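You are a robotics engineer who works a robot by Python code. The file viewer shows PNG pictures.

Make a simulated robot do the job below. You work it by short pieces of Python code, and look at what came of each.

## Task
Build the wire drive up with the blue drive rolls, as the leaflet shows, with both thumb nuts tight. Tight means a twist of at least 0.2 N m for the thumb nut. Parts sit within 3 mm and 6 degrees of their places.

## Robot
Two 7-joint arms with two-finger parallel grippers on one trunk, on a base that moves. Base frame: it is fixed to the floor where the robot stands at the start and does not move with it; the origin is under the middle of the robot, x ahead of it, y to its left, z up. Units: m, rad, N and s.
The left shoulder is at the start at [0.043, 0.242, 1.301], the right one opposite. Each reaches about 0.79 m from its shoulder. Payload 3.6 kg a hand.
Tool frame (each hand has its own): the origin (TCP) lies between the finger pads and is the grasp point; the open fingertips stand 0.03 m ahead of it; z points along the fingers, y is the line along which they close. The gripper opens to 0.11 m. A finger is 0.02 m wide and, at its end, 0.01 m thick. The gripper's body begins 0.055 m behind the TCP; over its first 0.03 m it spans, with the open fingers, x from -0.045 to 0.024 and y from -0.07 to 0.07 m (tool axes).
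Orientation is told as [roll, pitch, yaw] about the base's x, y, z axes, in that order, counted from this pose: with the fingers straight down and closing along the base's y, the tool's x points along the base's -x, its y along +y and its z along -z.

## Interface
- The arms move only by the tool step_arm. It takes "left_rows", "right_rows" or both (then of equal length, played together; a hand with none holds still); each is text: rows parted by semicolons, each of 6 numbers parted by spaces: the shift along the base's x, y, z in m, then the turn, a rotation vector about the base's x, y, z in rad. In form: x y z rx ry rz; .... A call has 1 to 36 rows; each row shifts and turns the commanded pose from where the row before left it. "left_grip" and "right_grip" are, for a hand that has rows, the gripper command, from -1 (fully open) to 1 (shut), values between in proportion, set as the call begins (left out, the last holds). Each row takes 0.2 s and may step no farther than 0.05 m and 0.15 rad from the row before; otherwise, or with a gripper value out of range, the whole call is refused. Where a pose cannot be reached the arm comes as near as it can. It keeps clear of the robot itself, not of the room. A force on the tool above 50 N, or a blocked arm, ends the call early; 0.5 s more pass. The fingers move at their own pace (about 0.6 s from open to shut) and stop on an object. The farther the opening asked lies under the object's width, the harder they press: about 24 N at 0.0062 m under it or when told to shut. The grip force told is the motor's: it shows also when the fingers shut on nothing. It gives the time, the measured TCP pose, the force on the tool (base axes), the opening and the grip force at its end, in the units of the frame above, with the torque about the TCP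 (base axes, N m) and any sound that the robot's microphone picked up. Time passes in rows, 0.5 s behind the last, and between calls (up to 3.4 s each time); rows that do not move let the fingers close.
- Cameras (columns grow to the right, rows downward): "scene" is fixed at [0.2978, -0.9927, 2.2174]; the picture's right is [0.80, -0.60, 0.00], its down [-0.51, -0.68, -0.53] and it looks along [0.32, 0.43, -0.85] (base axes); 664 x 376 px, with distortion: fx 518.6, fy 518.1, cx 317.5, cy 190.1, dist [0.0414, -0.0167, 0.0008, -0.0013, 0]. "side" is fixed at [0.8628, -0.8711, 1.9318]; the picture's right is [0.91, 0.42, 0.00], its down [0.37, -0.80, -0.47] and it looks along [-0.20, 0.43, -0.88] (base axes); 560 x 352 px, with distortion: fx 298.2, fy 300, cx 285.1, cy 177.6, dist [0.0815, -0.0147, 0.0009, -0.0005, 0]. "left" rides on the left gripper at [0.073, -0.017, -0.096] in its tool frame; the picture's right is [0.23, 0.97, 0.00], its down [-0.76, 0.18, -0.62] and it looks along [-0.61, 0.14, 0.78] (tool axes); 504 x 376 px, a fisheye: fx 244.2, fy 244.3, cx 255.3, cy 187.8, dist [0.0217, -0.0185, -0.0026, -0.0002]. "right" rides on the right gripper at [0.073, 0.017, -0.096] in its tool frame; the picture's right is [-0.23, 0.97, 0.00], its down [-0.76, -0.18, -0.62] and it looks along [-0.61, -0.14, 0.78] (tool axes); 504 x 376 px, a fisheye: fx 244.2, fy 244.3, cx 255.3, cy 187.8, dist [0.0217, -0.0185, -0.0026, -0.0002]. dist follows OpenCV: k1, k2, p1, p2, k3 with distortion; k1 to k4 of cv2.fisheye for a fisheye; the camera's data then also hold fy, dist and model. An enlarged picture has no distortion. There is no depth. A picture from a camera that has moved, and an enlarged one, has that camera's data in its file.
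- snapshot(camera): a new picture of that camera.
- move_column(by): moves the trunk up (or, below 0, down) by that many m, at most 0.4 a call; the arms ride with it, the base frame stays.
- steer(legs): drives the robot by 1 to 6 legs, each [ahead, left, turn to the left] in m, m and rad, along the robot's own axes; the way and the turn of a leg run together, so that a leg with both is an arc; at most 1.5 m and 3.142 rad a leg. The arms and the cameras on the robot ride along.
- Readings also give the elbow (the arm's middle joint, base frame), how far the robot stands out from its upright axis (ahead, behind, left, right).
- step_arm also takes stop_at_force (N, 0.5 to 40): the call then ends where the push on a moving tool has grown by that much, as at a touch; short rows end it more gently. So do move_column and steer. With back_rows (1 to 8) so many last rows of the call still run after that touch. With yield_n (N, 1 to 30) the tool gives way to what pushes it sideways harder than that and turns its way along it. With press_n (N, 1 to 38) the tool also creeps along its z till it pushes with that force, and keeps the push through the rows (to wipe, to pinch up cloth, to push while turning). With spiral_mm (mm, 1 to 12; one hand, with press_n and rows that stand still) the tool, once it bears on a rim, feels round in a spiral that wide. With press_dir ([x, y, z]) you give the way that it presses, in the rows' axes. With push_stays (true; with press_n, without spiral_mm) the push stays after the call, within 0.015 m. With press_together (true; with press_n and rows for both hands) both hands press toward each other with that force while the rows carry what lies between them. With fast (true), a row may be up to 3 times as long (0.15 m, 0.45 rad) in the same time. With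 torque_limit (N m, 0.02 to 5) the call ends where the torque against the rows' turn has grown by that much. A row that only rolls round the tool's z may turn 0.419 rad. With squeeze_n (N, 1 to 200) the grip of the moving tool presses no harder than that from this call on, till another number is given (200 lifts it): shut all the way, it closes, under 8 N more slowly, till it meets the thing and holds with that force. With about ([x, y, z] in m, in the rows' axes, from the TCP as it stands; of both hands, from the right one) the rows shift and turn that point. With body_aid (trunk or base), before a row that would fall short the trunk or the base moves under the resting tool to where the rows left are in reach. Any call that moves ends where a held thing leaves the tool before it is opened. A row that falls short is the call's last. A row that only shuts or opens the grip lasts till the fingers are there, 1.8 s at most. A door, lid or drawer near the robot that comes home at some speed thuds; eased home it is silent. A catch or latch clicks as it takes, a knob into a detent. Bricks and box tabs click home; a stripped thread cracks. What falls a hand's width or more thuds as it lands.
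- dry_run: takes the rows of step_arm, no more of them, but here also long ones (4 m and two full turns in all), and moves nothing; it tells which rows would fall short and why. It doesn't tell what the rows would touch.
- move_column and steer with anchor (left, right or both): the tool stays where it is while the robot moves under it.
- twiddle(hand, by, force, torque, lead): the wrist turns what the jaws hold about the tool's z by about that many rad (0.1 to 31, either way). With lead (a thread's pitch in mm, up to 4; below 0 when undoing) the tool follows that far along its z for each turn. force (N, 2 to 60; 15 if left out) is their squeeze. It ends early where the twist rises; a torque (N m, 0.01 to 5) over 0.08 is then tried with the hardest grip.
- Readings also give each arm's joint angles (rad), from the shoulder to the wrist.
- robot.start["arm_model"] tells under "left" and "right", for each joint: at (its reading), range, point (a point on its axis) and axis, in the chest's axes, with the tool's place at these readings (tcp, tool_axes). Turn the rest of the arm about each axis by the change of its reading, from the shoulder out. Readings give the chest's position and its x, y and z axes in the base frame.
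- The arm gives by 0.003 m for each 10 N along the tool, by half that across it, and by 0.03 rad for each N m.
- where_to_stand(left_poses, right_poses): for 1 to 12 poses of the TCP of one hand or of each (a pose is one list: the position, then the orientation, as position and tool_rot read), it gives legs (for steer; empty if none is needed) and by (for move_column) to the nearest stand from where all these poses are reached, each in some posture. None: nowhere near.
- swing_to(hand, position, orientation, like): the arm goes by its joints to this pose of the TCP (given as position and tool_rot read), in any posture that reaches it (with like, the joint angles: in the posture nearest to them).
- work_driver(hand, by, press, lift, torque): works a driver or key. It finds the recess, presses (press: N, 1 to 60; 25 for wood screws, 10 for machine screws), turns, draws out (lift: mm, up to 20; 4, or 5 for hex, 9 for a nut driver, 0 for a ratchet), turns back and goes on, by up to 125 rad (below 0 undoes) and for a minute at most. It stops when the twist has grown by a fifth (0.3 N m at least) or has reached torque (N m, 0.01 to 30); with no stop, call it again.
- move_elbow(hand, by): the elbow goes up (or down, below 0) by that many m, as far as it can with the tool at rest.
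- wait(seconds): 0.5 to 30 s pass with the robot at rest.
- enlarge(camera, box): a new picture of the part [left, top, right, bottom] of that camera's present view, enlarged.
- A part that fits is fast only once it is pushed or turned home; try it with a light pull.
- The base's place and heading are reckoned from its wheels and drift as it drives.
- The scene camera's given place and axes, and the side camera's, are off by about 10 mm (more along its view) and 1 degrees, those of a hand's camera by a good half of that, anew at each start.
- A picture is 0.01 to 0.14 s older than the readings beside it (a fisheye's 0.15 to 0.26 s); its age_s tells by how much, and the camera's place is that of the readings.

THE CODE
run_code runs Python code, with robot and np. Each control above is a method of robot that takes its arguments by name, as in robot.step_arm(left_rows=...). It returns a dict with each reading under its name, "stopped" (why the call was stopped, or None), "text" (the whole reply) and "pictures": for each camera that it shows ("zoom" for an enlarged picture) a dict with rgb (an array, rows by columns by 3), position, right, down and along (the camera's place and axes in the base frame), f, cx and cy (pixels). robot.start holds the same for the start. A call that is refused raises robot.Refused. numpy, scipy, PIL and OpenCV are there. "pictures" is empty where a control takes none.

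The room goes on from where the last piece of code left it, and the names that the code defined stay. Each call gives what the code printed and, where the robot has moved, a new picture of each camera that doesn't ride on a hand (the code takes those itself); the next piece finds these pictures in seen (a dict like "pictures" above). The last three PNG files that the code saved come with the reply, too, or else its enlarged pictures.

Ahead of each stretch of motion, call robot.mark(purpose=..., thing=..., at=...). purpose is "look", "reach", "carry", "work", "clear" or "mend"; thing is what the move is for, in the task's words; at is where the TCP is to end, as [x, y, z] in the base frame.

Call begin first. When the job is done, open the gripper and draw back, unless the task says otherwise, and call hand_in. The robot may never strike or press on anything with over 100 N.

Request:
begin()

```text
The code runs in /workdir/runs/start0.
time: 0.0
left_position: [0.4756, -0.0006, 1.1819]
left_tool_rot: [0.0, 0.001, 0.001]
left_contact_force: [0.4, -0.4, -0.5]
left_wrist_torque: [0.0, 0.0, -0.02]
left_grip_width: 0.1101
left_finger_force: 0.1
left_joint angles: [1.724, 0.154, -1.466, 1.384, 2.356, -2.105, 1.958]
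left_elbow: [0.354, 0.2595, 1.3325]
right_position: [0.2814, -0.383, 1.1891]
right_tool_rot: [0.0, 0.0, 0.001]
right_contact_force: [0.4, -0.5, 0.1]
right_wrist_torque: [-0.01, -0.04, -0.02]
right_grip_width: 0.1101
right_finger_force: 0.1
right_joint angles: [0.318, 2.066, -0.206, 2.344, -1.62, 1.543, -2.991]
right_elbow: [0.0361, -0.519, 1.4481]
trunk travel left (down, up): [-0.416, 0.347]
robot x, y, heading: [-0.0016, 0.0045, -0.003]
stands out: [0.531, 0.27, 0.324, 0.598]
chest position: [0.0227, 0.0001, 1.3027]
chest axes: [[0.9979, 0.0, -0.0641], [0.0, 1.0, 0.0002], [0.0641, -0.0002, 0.9979]]
at 0 s; pictures: scene, side
```

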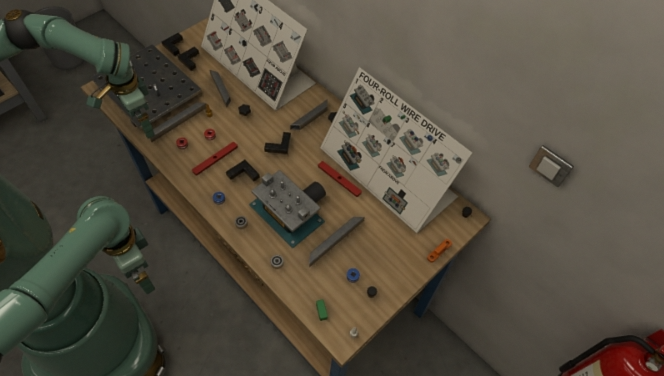

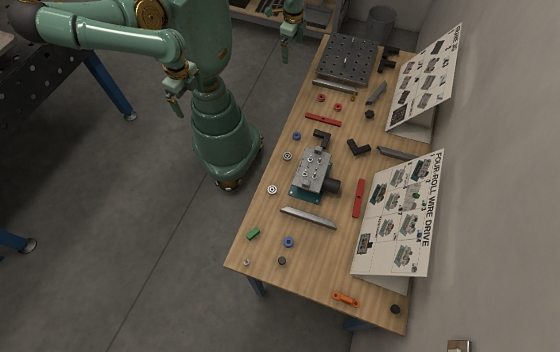

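```python
from PIL import Image
import os
print(robot.start.keys())
print(robot.start['text'] if 'text' in robot.start else '')
def save(p,name,scale=1):
    im=Image.fromarray(np.asarray(p['rgb']).astype('uint8'))
    if scale!=1: im=im.resize((int(im.width*scale),int(im.height*scale)),Image.LANCZOS)
    im.save(name)
r=robot.enlarge(camera='scene',box=[320,60,480,235])
print(r['text'])
p=r['pictures']['zoom']; print({k:(v if k!='rgb' else v.shape) for k,v in p.items()})
save(p,'a.png')
r=robot.enlarge(camera='side',box=[345,140,455,285])
save(r['pictures']['zoom'],'b.png')
r=robot.enlarge(camera='scene',box=[235,155,345,255])
save(r['pictures']['zoom'],'c.png')
```

```text
dict_keys(['stopped', 'text', 'time', 'left_position', 'left_tool_rot', 'left_contact_force', 'left_wrist_torque', 'left_grip_width', 'left_finger_force', 'left_joint angles', 'left_elbow', 'right_position', 'right_tool_rot', 'right_contact_force', 'right_wrist_torque', 'right_grip_width', 'right_finger_force', 'right_joint angles', 'right_elbow', 'trunk travel left (down, up)', 'robot x, y, heading', 'stands out', 'chest position', 'chest axes', 'pictures', 'arm_model'])
time: 0.0
left_position: [0.4756, -0.0006, 1.1819]
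left_tool_rot: [0.0, 0.001, 0.001]
left_contact_force: [0.4, -0.4, -0.5]
left_wrist_torque: [0.0, 0.0, -0.02]
left_grip_width: 0.1101
left_finger_force: 0.1
left_joint angles: [1.724, 0.154, -1.466, 1.384, 2.356, -2.105, 1.958]
left_elbow: [0.354, 0.2595, 1.3325]
right_position: [0.2814, -0.383, 1.1891]
right_tool_rot: [0.0, 0.0, 0.001]
right_contact_force: [0.4, -0.5, 0.1]
right_wrist_torque: [-0.01, -0.04, -0.02]
right_grip_width: 0.1101
right_finger_force: 0.1
right_joint angles: [0.318, 2.066, -0.206, 2.344, -1.62, 1.543, -2.991]
right_elbow: [0.0361, -0.519, 1.4481]
trunk travel left (down, up): [-0.416, 0.347]
robot x, y, heading: [-0.0016, 0.0045, -0.003]
stands out: [0.531, 0.27, 0.324, 0.598]
chest position: [0.0227, 0.0001, 1.3027]
chest axes: [[0.9979, 0.0, -0.0641], [0.0, 1.0, 0.0002], [0.0641, -0.0002, 0.9979]]
2.15 times; it has an f, cx and cy of its own
{'position': array([ 0.2978, -0.9927,  2.2174]), 'right': array([ 0.8011, -0.5985,  0.    ]), 'down': array([-0.5061, -0.6774, -0.5339]), 'along': array([ 0.3195,  0.4277, -0.8455]), 'f': 1116.7, 'cx': 154.7, 'cy': 279.9, 'age_s': 0.08, 'rgb': (377, 664, 3)}
at 0 s; pictures: a.png, b.png, c.png
```

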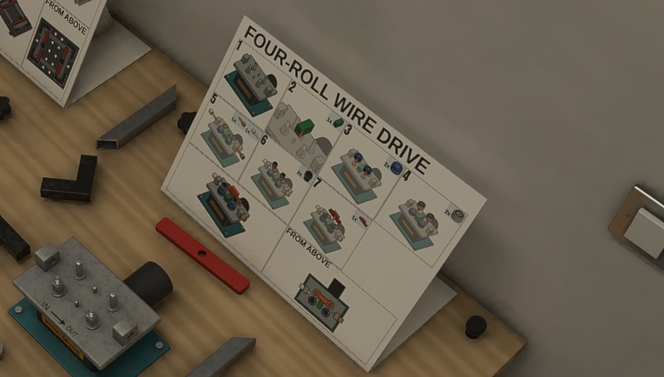

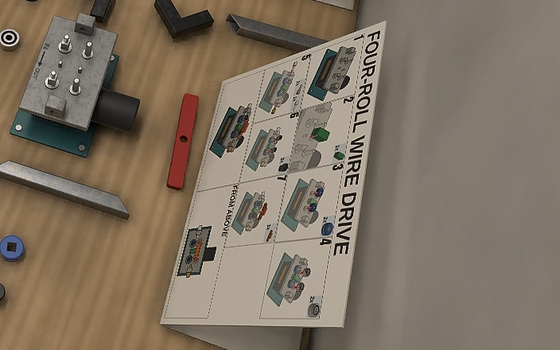

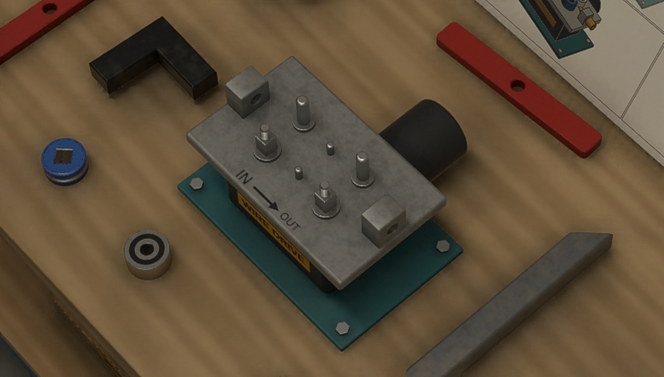

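```python
def zoom(cam,box,name=None,scale=1):
    r=robot.enlarge(camera=cam,box=list(box)); p=r['pictures']['zoom']
    if name: save(p,name,scale)
    return p
p=zoom('scene',[340,70,410,135],'a.png',1.6); print(p['f'])
p=zoom('scene',[385,110,470,185],'b.png',1.6);print(p['f'])
p=zoom('scene',[325,105,395,175],'c.png',1.6);print(p['f'])
```

```text
3011.0
2603.7
2792.6
at 0 s; pictures: a.png, b.png, c.png
```

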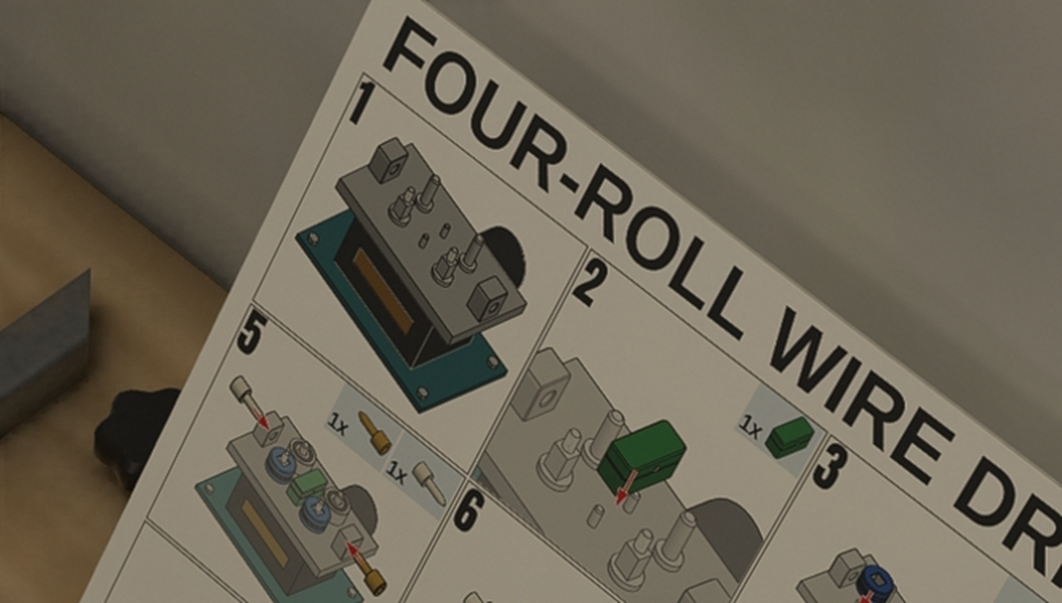

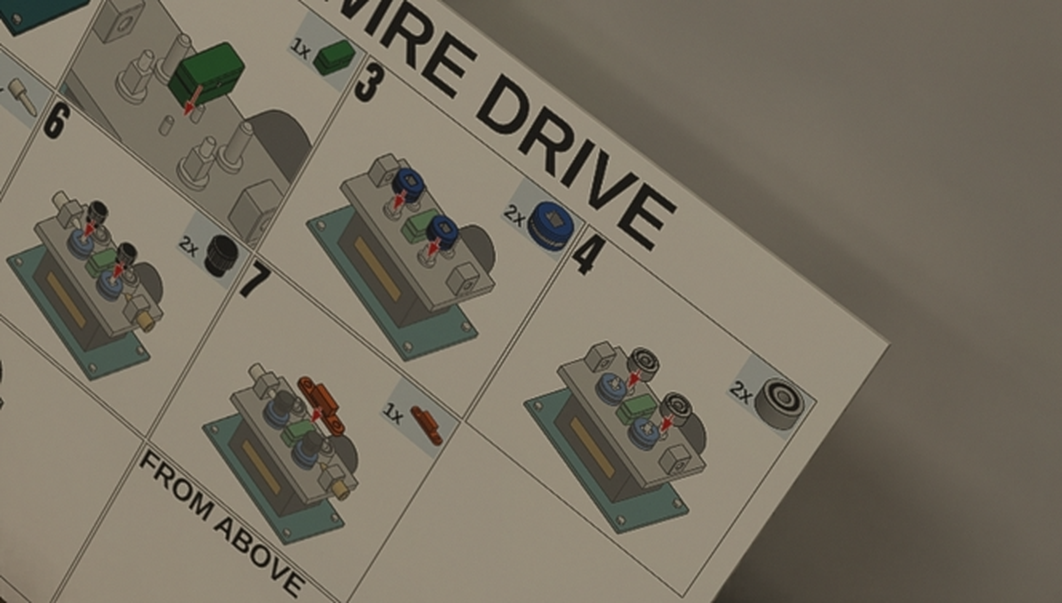

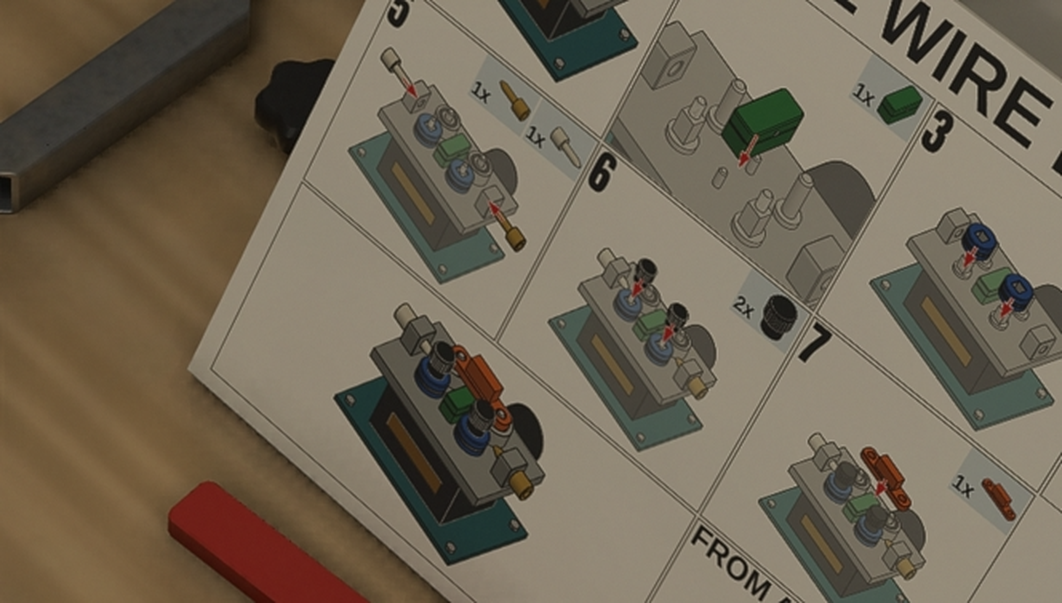

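```python
p=zoom('scene',[370,175,425,222],'a.png',1.6); print(p['f'])
p=zoom('scene',[295,255,400,350],'b.png',1.6);print(p['f'])
p=zoom('scene',[410,195,490,275],'c.png',1.6);print(p['f'])
```

```text
4149.4
2067.4
2443.9
at 0 s; pictures: a.png, b.png, c.png
```

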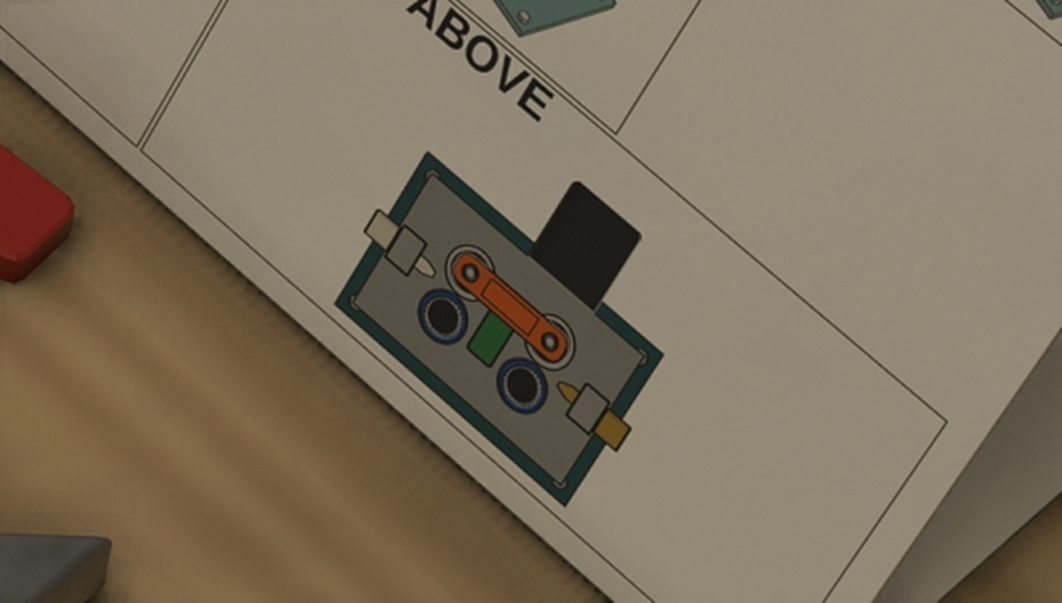

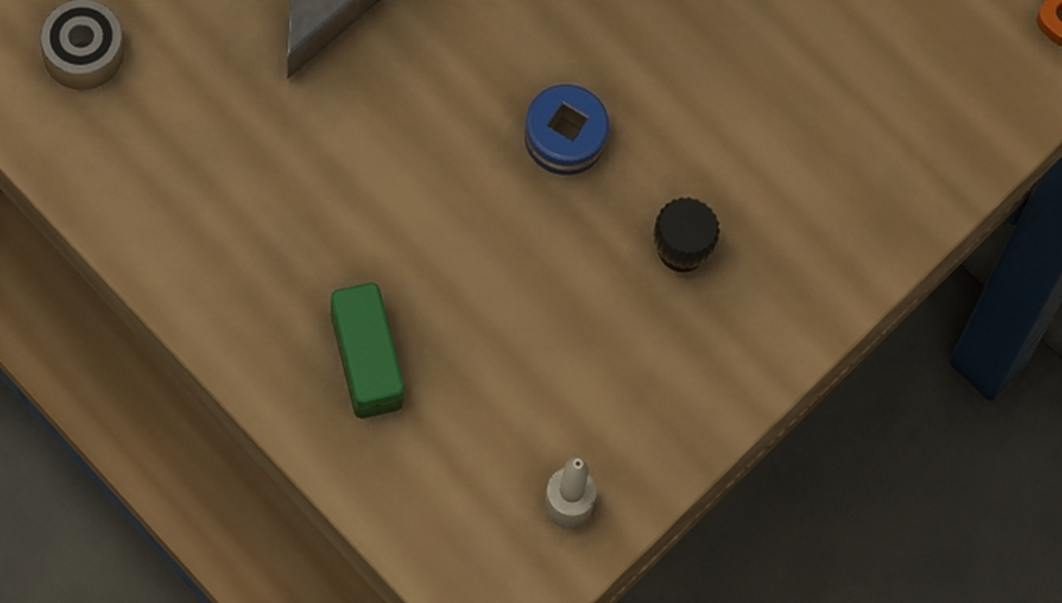

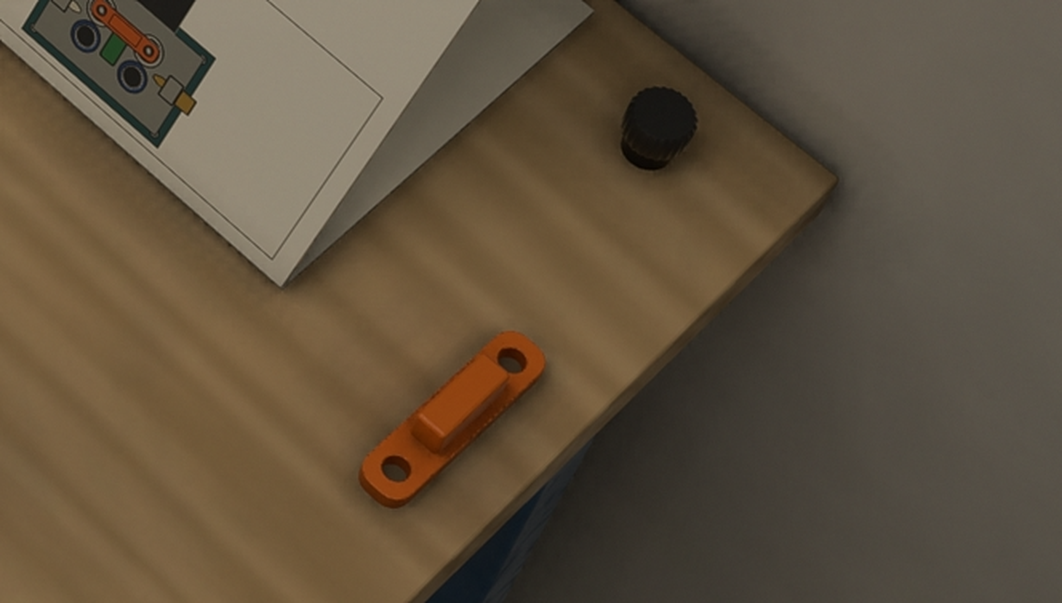

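```python
p=zoom('scene',[165,85,265,180],'a.png',1.6); print(p['f'])
p=zoom('side',[235,215,325,280],'b.png',1.8);print(p['f'])
p=zoom('side',[265,125,350,210],'c.png',1.8);print(p['f'])
```

```text
2056.5
1637.5
1237.7
at 0 s; pictures: a.png, b.png, c.png
```

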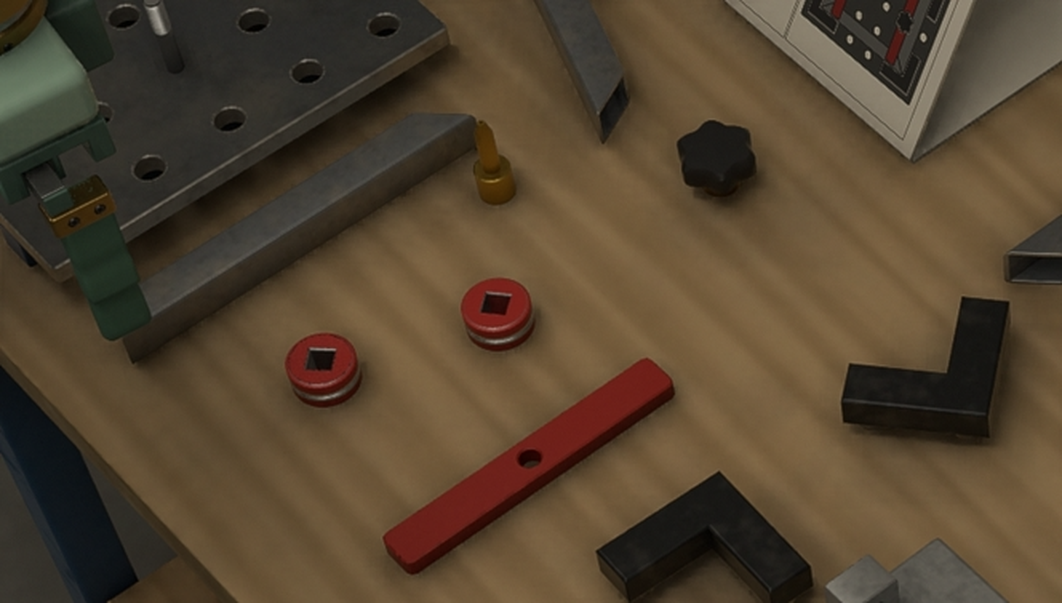

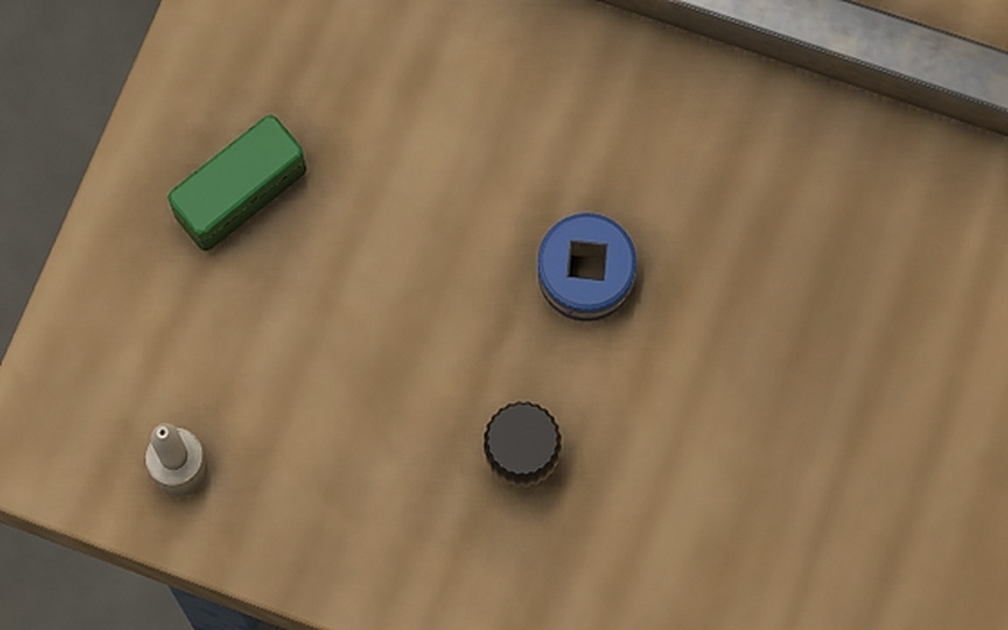

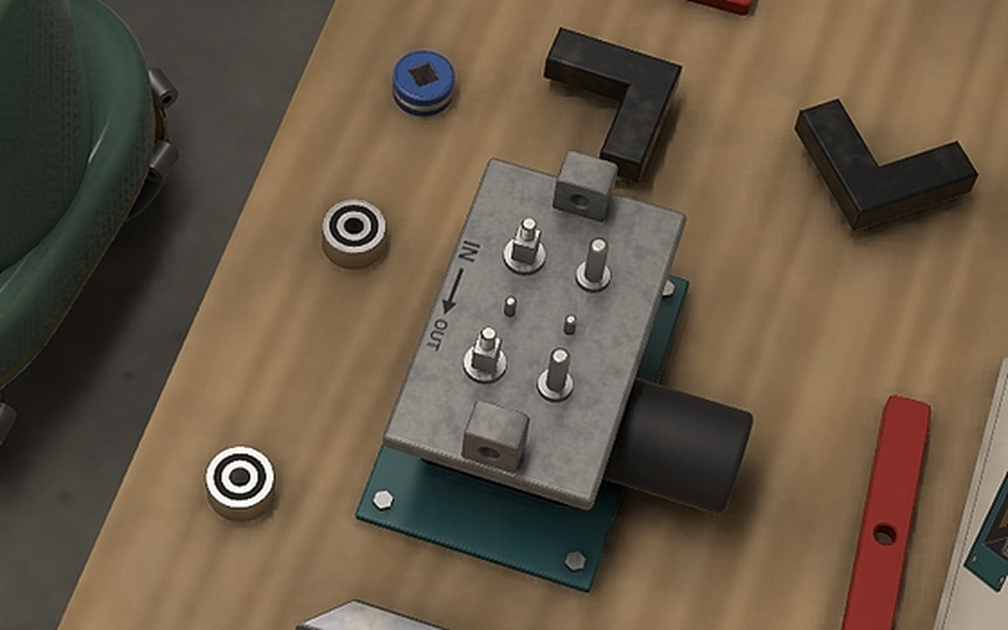

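```python
import cv2, pickle
from scipy.spatial.transform import Rotation as Rot
Z={}
def zs(key,cam,box,scale=1.6,name=None):
    p=zoom(cam,box); p=dict(p); p['scale']=scale; p['cam']=cam; Z[key]=p
    save(p,name or key+'.png',scale); return p
def ray(p,u,v):
    s=p.get('scale',1)
    u=(u+0.5)/s-0.5; v=(v+0.5)/s-0.5
    d=np.array(p['along'])+np.array(p['right'])*(u-p['cx'])/p['f']+np.array(p['down'])*(v-p['cy'])/p['f']
    return np.array(p['position'],float),d/np.linalg.norm(d)
def tri(*rays):
    A=np.zeros((3,3));b=np.zeros(3)
    for o,d in rays:
        M=np.eye(3)-np.outer(d,d);A+=M;b+=M@o
    x=np.linalg.solve(A,b)
    return x,[float(np.linalg.norm(np.cross(x-o,d))) for o,d in rays]
def onz(r,z):
    o,d=r;return o+d*(z-o[2])/d[2]
np.set_printoptions(precision=4,suppress=True,linewidth=150)
zs('sd','scene',[248,168,328,240]); zs('dd','side',[288,142,346,206],1.8)
for k in ('sd','dd'): print({a:b for a,b in Z[k].items() if a!='rgb'})
for c in ('left','right'):
    r=robot.snapshot(camera=c); p=r['pictures'][c]; print({a:b for a,b in p.items() if a!='rgb'})
    Z[c+'0']=p
im=np.hstack([Z['left0']['rgb'],Z['right0']['rgb']]); Image.fromarray(im).save('h.png')
```

```text
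{'position': array([ 0.2978, -0.9927,  2.2174]), 'right': array([ 0.8011, -0.5985,  0.    ]), 'down': array([-0.5061, -0.6774, -0.5339]), 'along': array([ 0.3195,  0.4277, -0.8455]), 'f': 2711.9, 'cx': 486.1, 'cy': 115.6, 'age_s': 0.08, 'scale': 1.6, 'cam': 'scene'}
{'position': array([ 0.8628, -0.8711,  1.9318]), 'right': array([0.9052, 0.425 , 0.    ]), 'down': array([ 0.374 , -0.7966, -0.475 ]), 'along': array([-0.2019,  0.4299, -0.88  ]), 'f': 1643.6, 'cx': 104.5, 'cy': 194.7, 'age_s': 0.09, 'scale': 1.8, 'cam': 'side'}
{'position': array([ 0.4028, -0.0164,  1.278 ]), 'right': array([-0.226 ,  0.9741, -0.0007]), 'down': array([0.7611, 0.1771, 0.624 ]), 'along': array([ 0.608 ,  0.1405, -0.7814]), 'f': 244.2, 'cx': 255.3, 'cy': 187.8, 'fy': 244.3, 'dist': array([ 0.0217, -0.0185, -0.0026, -0.0002]), 'model': 'fisheye', 'age_s': 0.241}
{'position': array([ 0.2083, -0.3654,  1.2838]), 'right': array([0.228 , 0.9737, 0.001 ]), 'down': array([ 0.7605, -0.1788,  0.6243]), 'along': array([ 0.608 , -0.1416, -0.7813]), 'f': 244.2, 'cx': 255.3, 'cy': 187.8, 'fy': 244.3, 'dist': array([ 0.0217, -0.0185, -0.0026, -0.0002]), 'model': 'fisheye', 'age_s': 0.153}
at 0 s; pictures: sd.png, dd.png, h.png
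```

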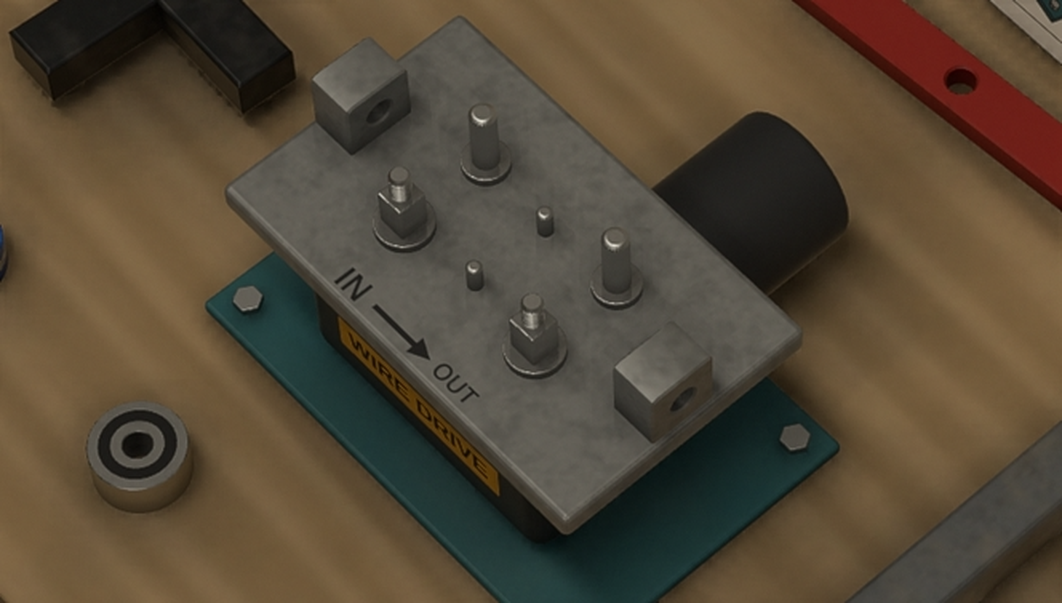

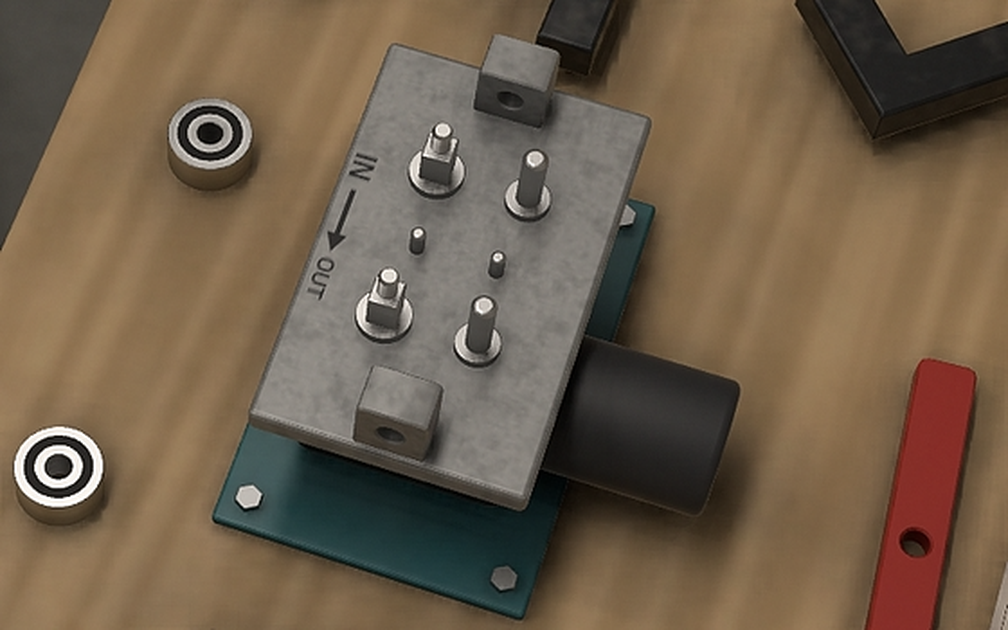

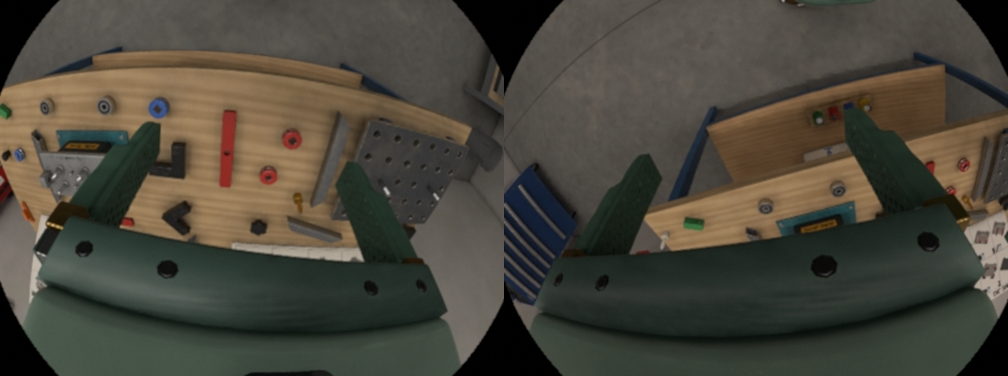

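```python
pts={'shaftIN':((399,176),(442,131)),'shaftOUT':((532,302),(388,275)),'axleIN':((482,113),(535,158)),'axleOUT':((615,238),(484,305)),
'pinF':((474,266),(418,233)),'pinB':((545,212),(497,257)),
'c_IN_F':((226,188),(391,44)),'c_IN_B':((460,15),(651,117)),'c_OUT_B':((803,331),(527,497)),'c_OUT_F':((567,521),(250,411)),
'holeINin':((379,111),(510,99)),'holeOUTout':((682,399),(390,433)),'bear1':((137,443),(210,132)),
'boltOUTB':((794,437),(504,577)),'redhole':((960,80),(914,541)),
'colIN':((404,224),(437,173)),'colOUT':((534,348),(384,314)),'colaIN':((485,161),(527,198)),'colaOUT':((616,285),(477,343))}
T={}
for k,(a,b) in pts.items():
    x,e=tri(ray(Z['sd'],*a),ray(Z['dd'],*b)); T[k]=x; print(k,x,np.round(e,4))
zs('s1','scene',[295,255,400,350]); zs('d1','side',[235,215,325,280],1.8)
zs('d2','side',[325,280,415,325],1.8)
```

```text
shaftIN [ 0.6819 -0.2517  0.9272] [0.0047 0.0047]
shaftOUT [ 0.689  -0.323   0.9291] [0.0047 0.0047]
axleIN [ 0.7204 -0.2475  0.9273] [0.0046 0.0046]
axleOUT [ 0.7278 -0.3183  0.9272] [0.0046 0.0046]
pinF [ 0.6882 -0.2869  0.9057] [0.0045 0.0045]
pinB [ 0.7212 -0.2837  0.9059] [0.0044 0.0044]
c_IN_F [ 0.6392 -0.1988  0.8924] [0.0045 0.0045]
c_IN_B [ 0.7512 -0.1848  0.8893] [0.0048 0.0048]
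c_OUT_B [ 0.7707 -0.3703  0.8904] [0.0049 0.0049]
c_OUT_F [ 0.6585 -0.3841  0.8949] [0.005 0.005]
holeINin [ 0.6976 -0.2131  0.9076] [0.0047 0.0047]
holeOUTout [ 0.7142 -0.3759  0.9088] [0.0045 0.0045]
bear1 [ 0.5705 -0.2311  0.8233] [0.0047 0.0047]
boltOUTB [ 0.7689 -0.3684  0.8105] [0.004 0.004]
redhole [ 0.9169 -0.2797  0.8089] [0.0037 0.0037]
colIN [ 0.6819 -0.2503  0.8933] [0.0047 0.0047]
colOUT [ 0.6889 -0.3216  0.8954] [0.0047 0.0047]
colaIN [ 0.7201 -0.2465  0.8947] [0.0047 0.0047]
colaOUT [ 0.7275 -0.3174  0.8944] [0.0046 0.0046]
at 0 s; pictures: s1.png, d1.png, d2.png
```

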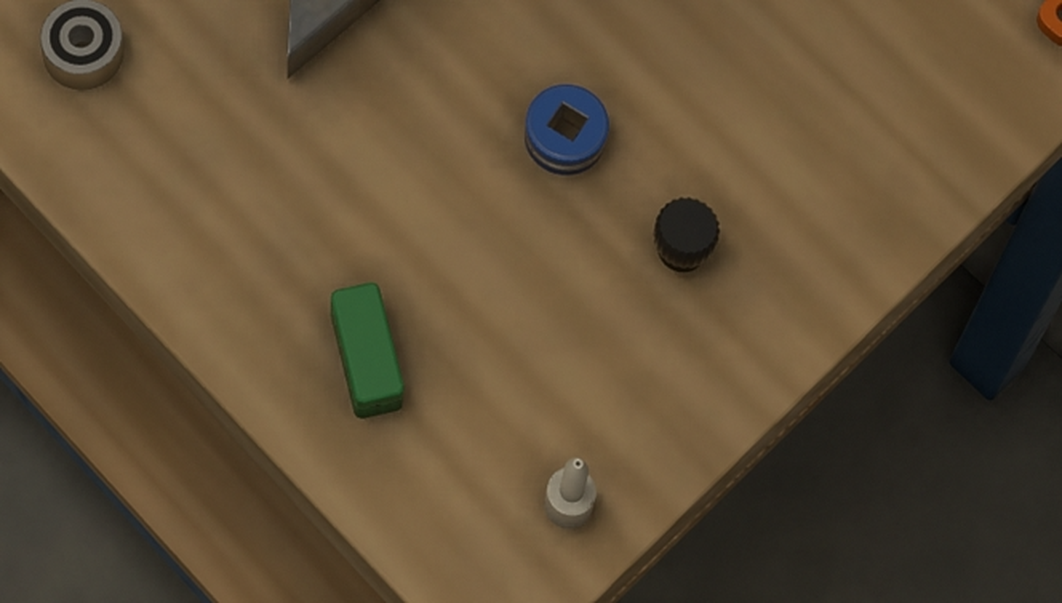

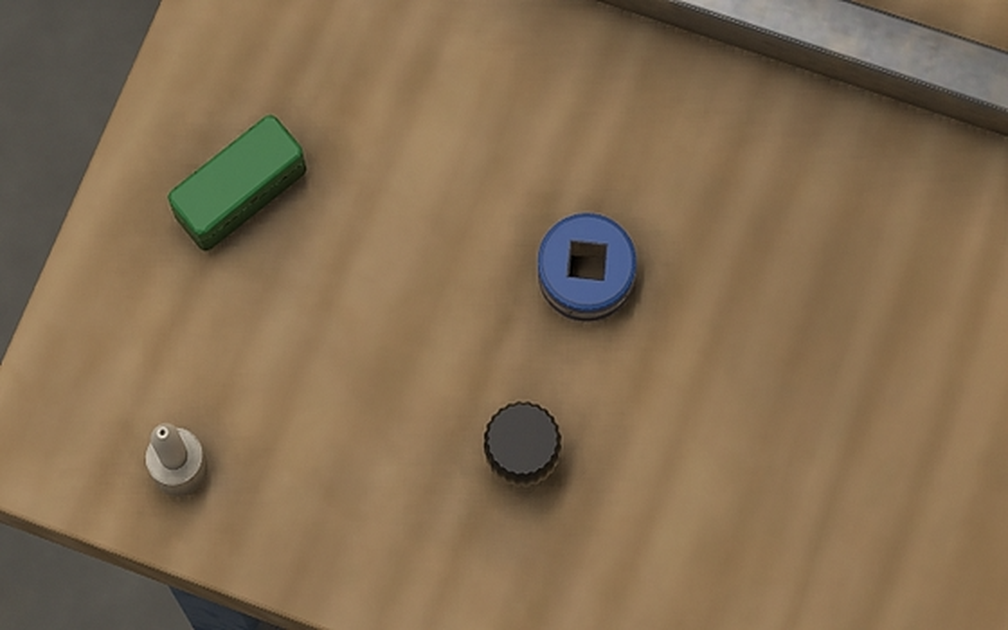

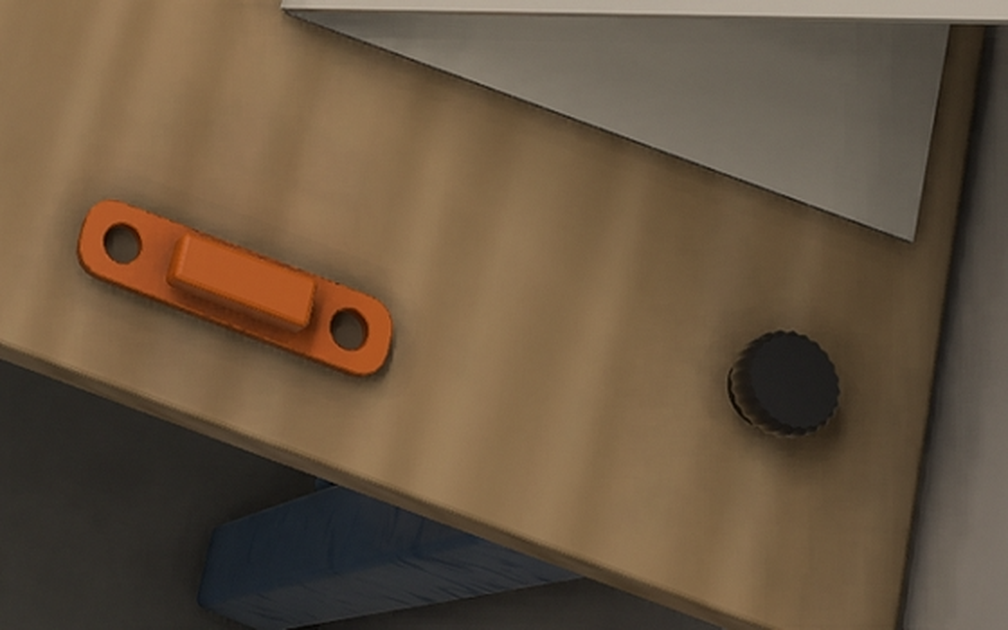

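```python
zs('s2','scene',[410,195,490,275]); zs('s3','scene',[165,85,265,180]); zs('d3','side',[305,75,385,135],1.8)
```

```text
at 0 s; pictures: s2.png, s3.png, d3.png
```

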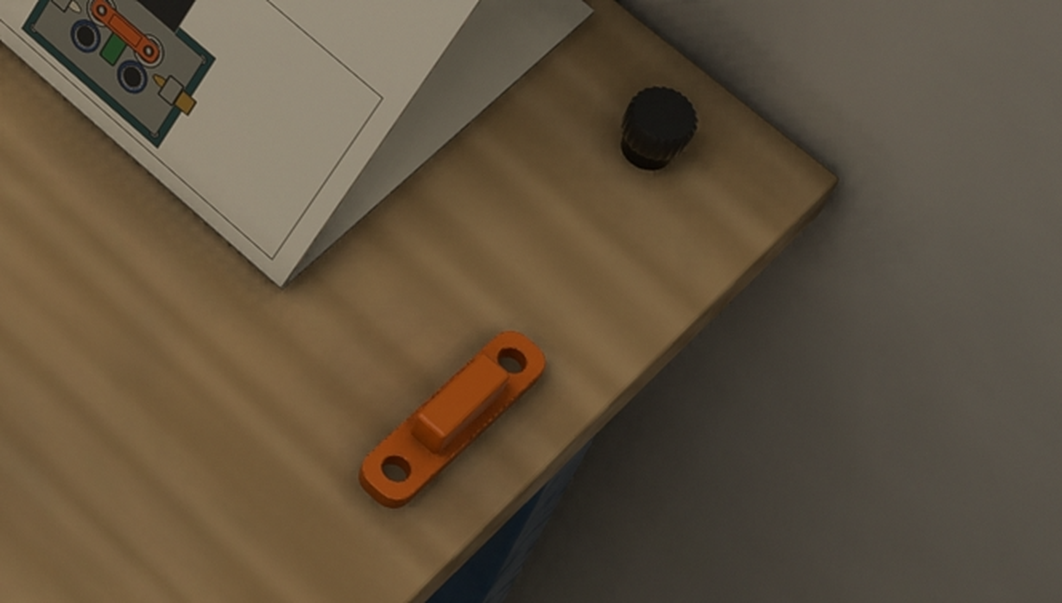

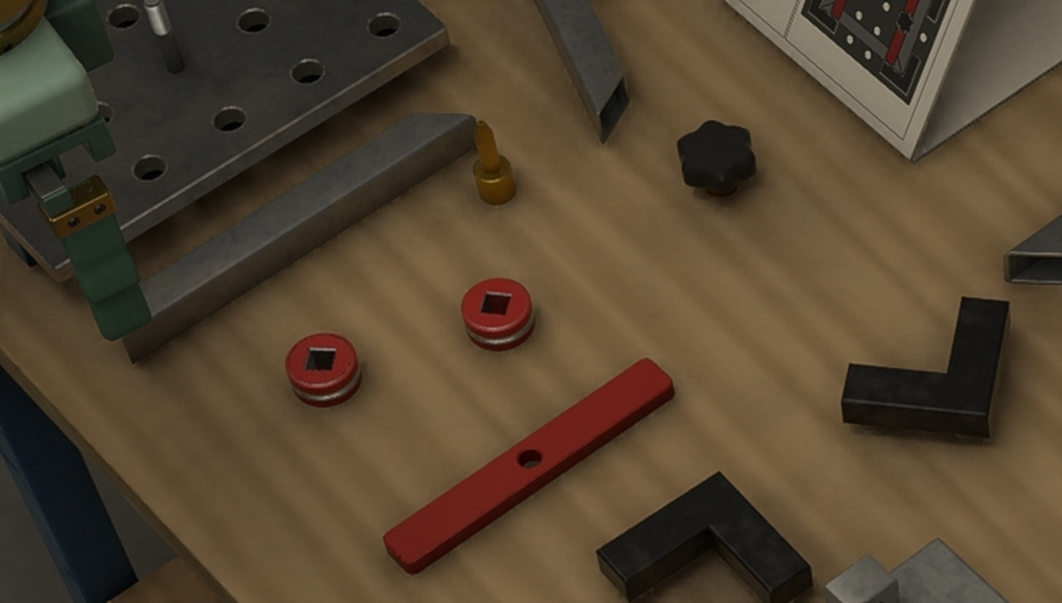

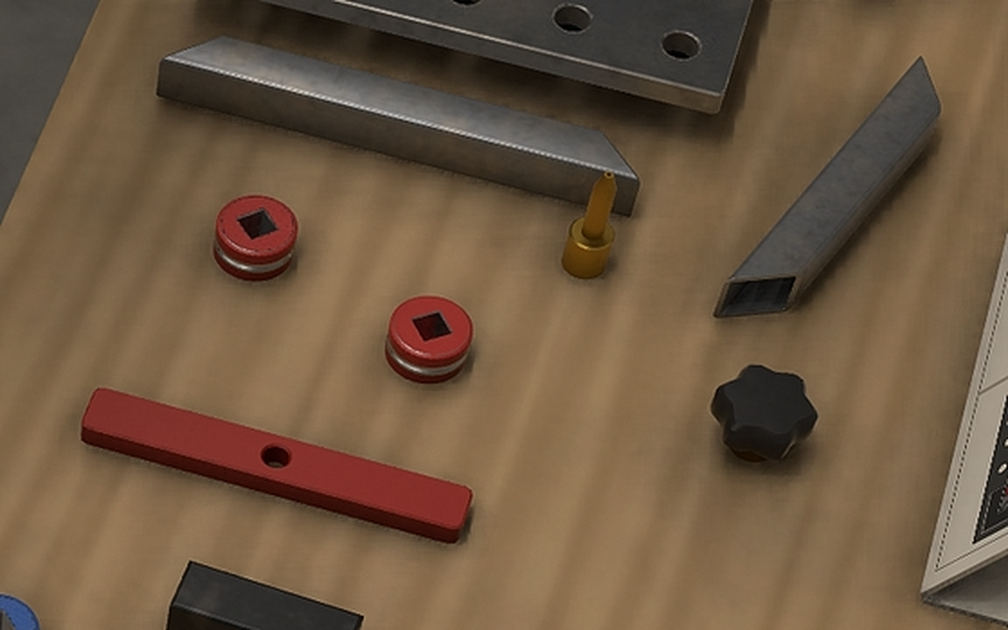

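```python
zs('s4','scene',[200,183,300,275]); zs('d4','side',[255,122,320,202],1.8)
p=zs('l1','left',[0,60,330,260],1.8)
```

```text
at 0 s; pictures: s4.png, d4.png, l1.png
```

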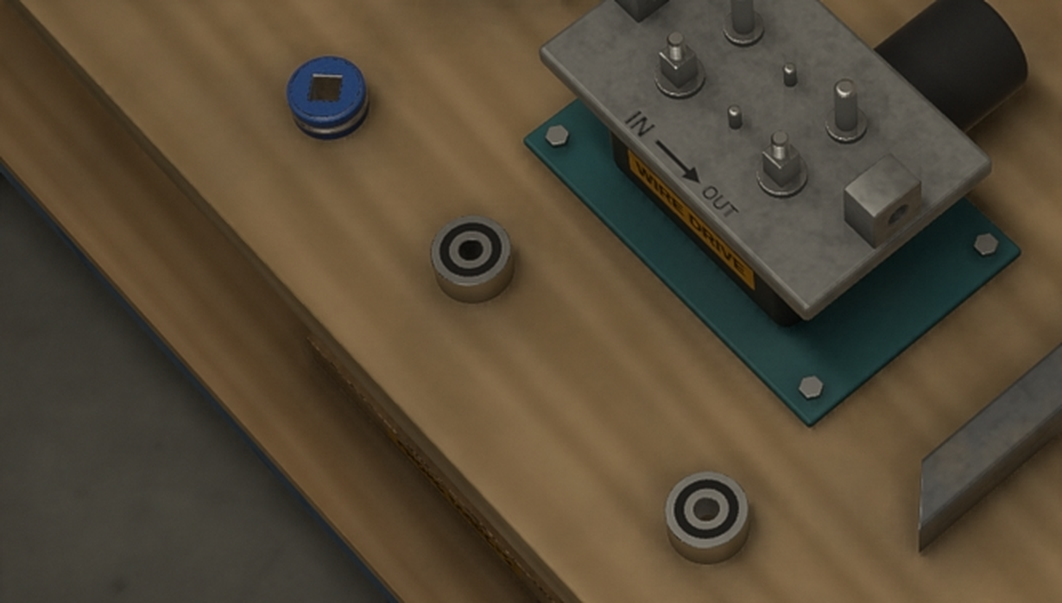

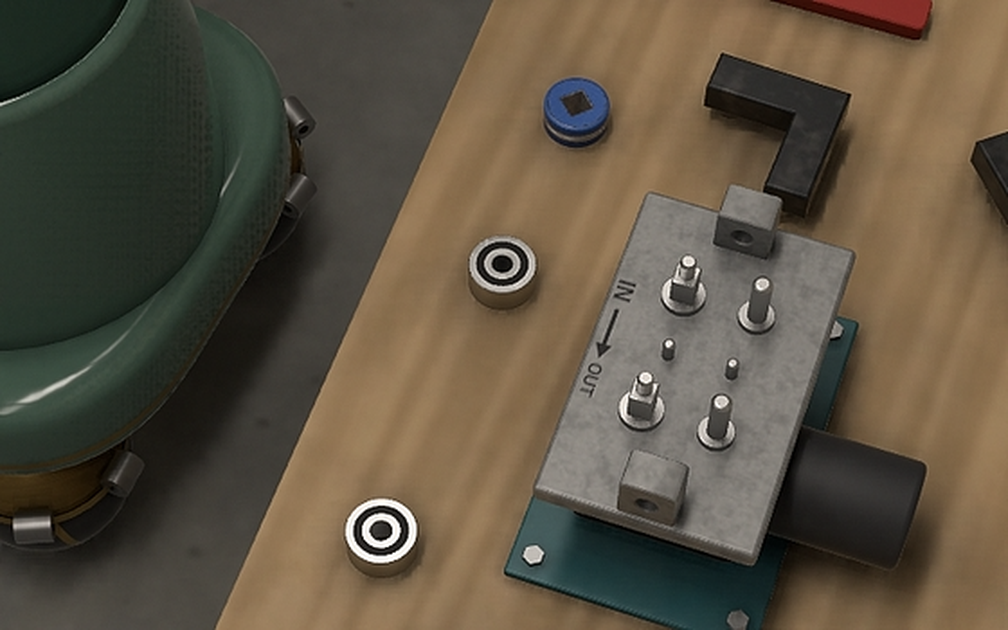

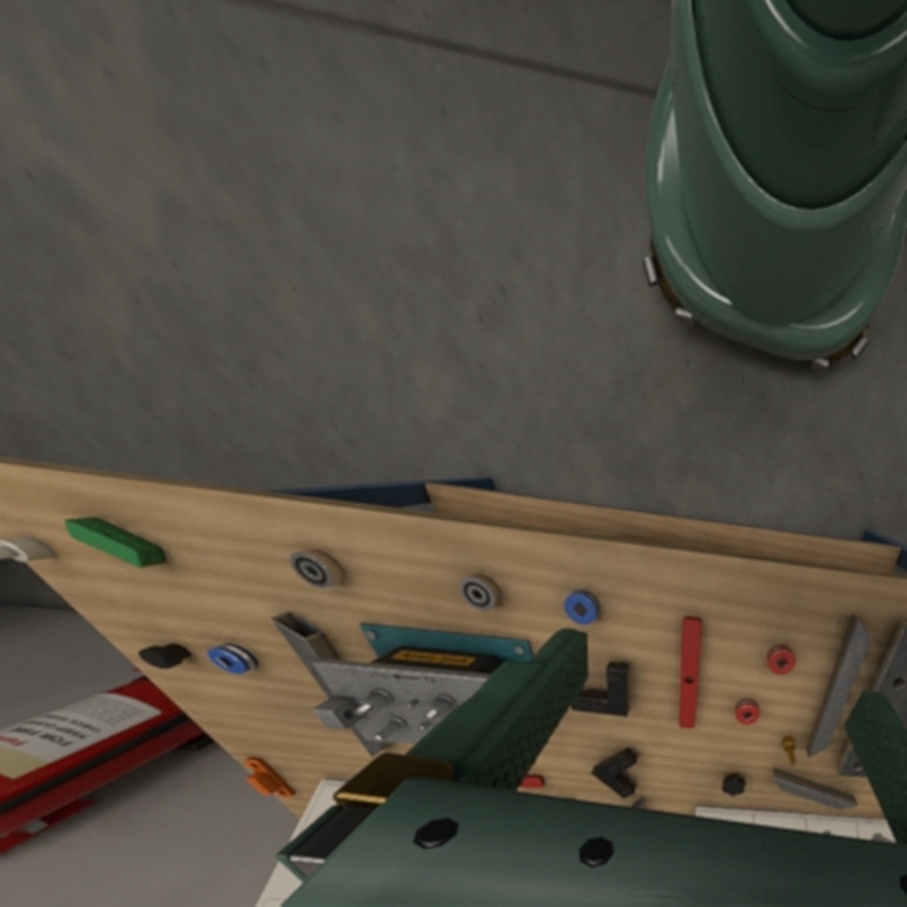

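```python
print({a:(b if a!='rgb' else b.shape) for a,b in Z['l1'].items()})
zs('l2','left',[25,80,185,200],2); zs('l3','left',[205,100,335,240],2); zs('r1','right',[150,165,375,250],2)
for k in ('l2','l3','r1'): print({a:(b if a!='rgb' else b.shape) for a,b in Z[k].items()})
```

```text
{'position': array([ 0.4028, -0.0164,  1.278 ]), 'right': array([-0.226 ,  0.9741, -0.0007]), 'down': array([0.7611, 0.1771, 0.624 ]), 'along': array([ 0.608 ,  0.1405, -0.7814]), 'f': 188.8, 'cx': 404.8, 'cy': 404.8, 'age_s': 0.241, 'rgb': (504, 504, 3), 'scale': 1.8, 'cam': 'left'}
{'position': array([ 0.4028, -0.0164,  1.278 ]), 'right': array([-0.226 ,  0.9741, -0.0007]), 'down': array([0.7611, 0.1771, 0.624 ]), 'along': array([ 0.608 ,  0.1405, -0.7814]), 'f': 400.3, 'cx': 622.1, 'cy': 382.8, 'age_s': 0.241, 'rgb': (504, 504, 3), 'scale': 2, 'cam': 'left'}
{'position': array([ 0.4028, -0.0164,  1.278 ]), 'right': array([-0.226 ,  0.9741, -0.0007]), 'down': array([0.7611, 0.1771, 0.624 ]), 'along': array([ 0.608 ,  0.1405, -0.7814]), 'f': 822.1, 'cx': 196.2, 'cy': 319.2, 'age_s': 0.241, 'rgb': (504, 504, 3), 'scale': 2, 'cam': 'left'}
{'position': array([ 0.2083, -0.3654,  1.2838]), 'right': array([0.228 , 0.9737, 0.001 ]), 'down': array([ 0.7605, -0.1788,  0.6243]), 'along': array([ 0.608 , -0.1416, -0.7813]), 'f': 497.9, 'cx': 233.2, 'cy': 206.8, 'age_s': 0.153, 'rgb': (504, 504, 3), 'scale': 2, 'cam': 'right'}
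at 0 s; pictures: l2.png, l3.png, r1.png
```

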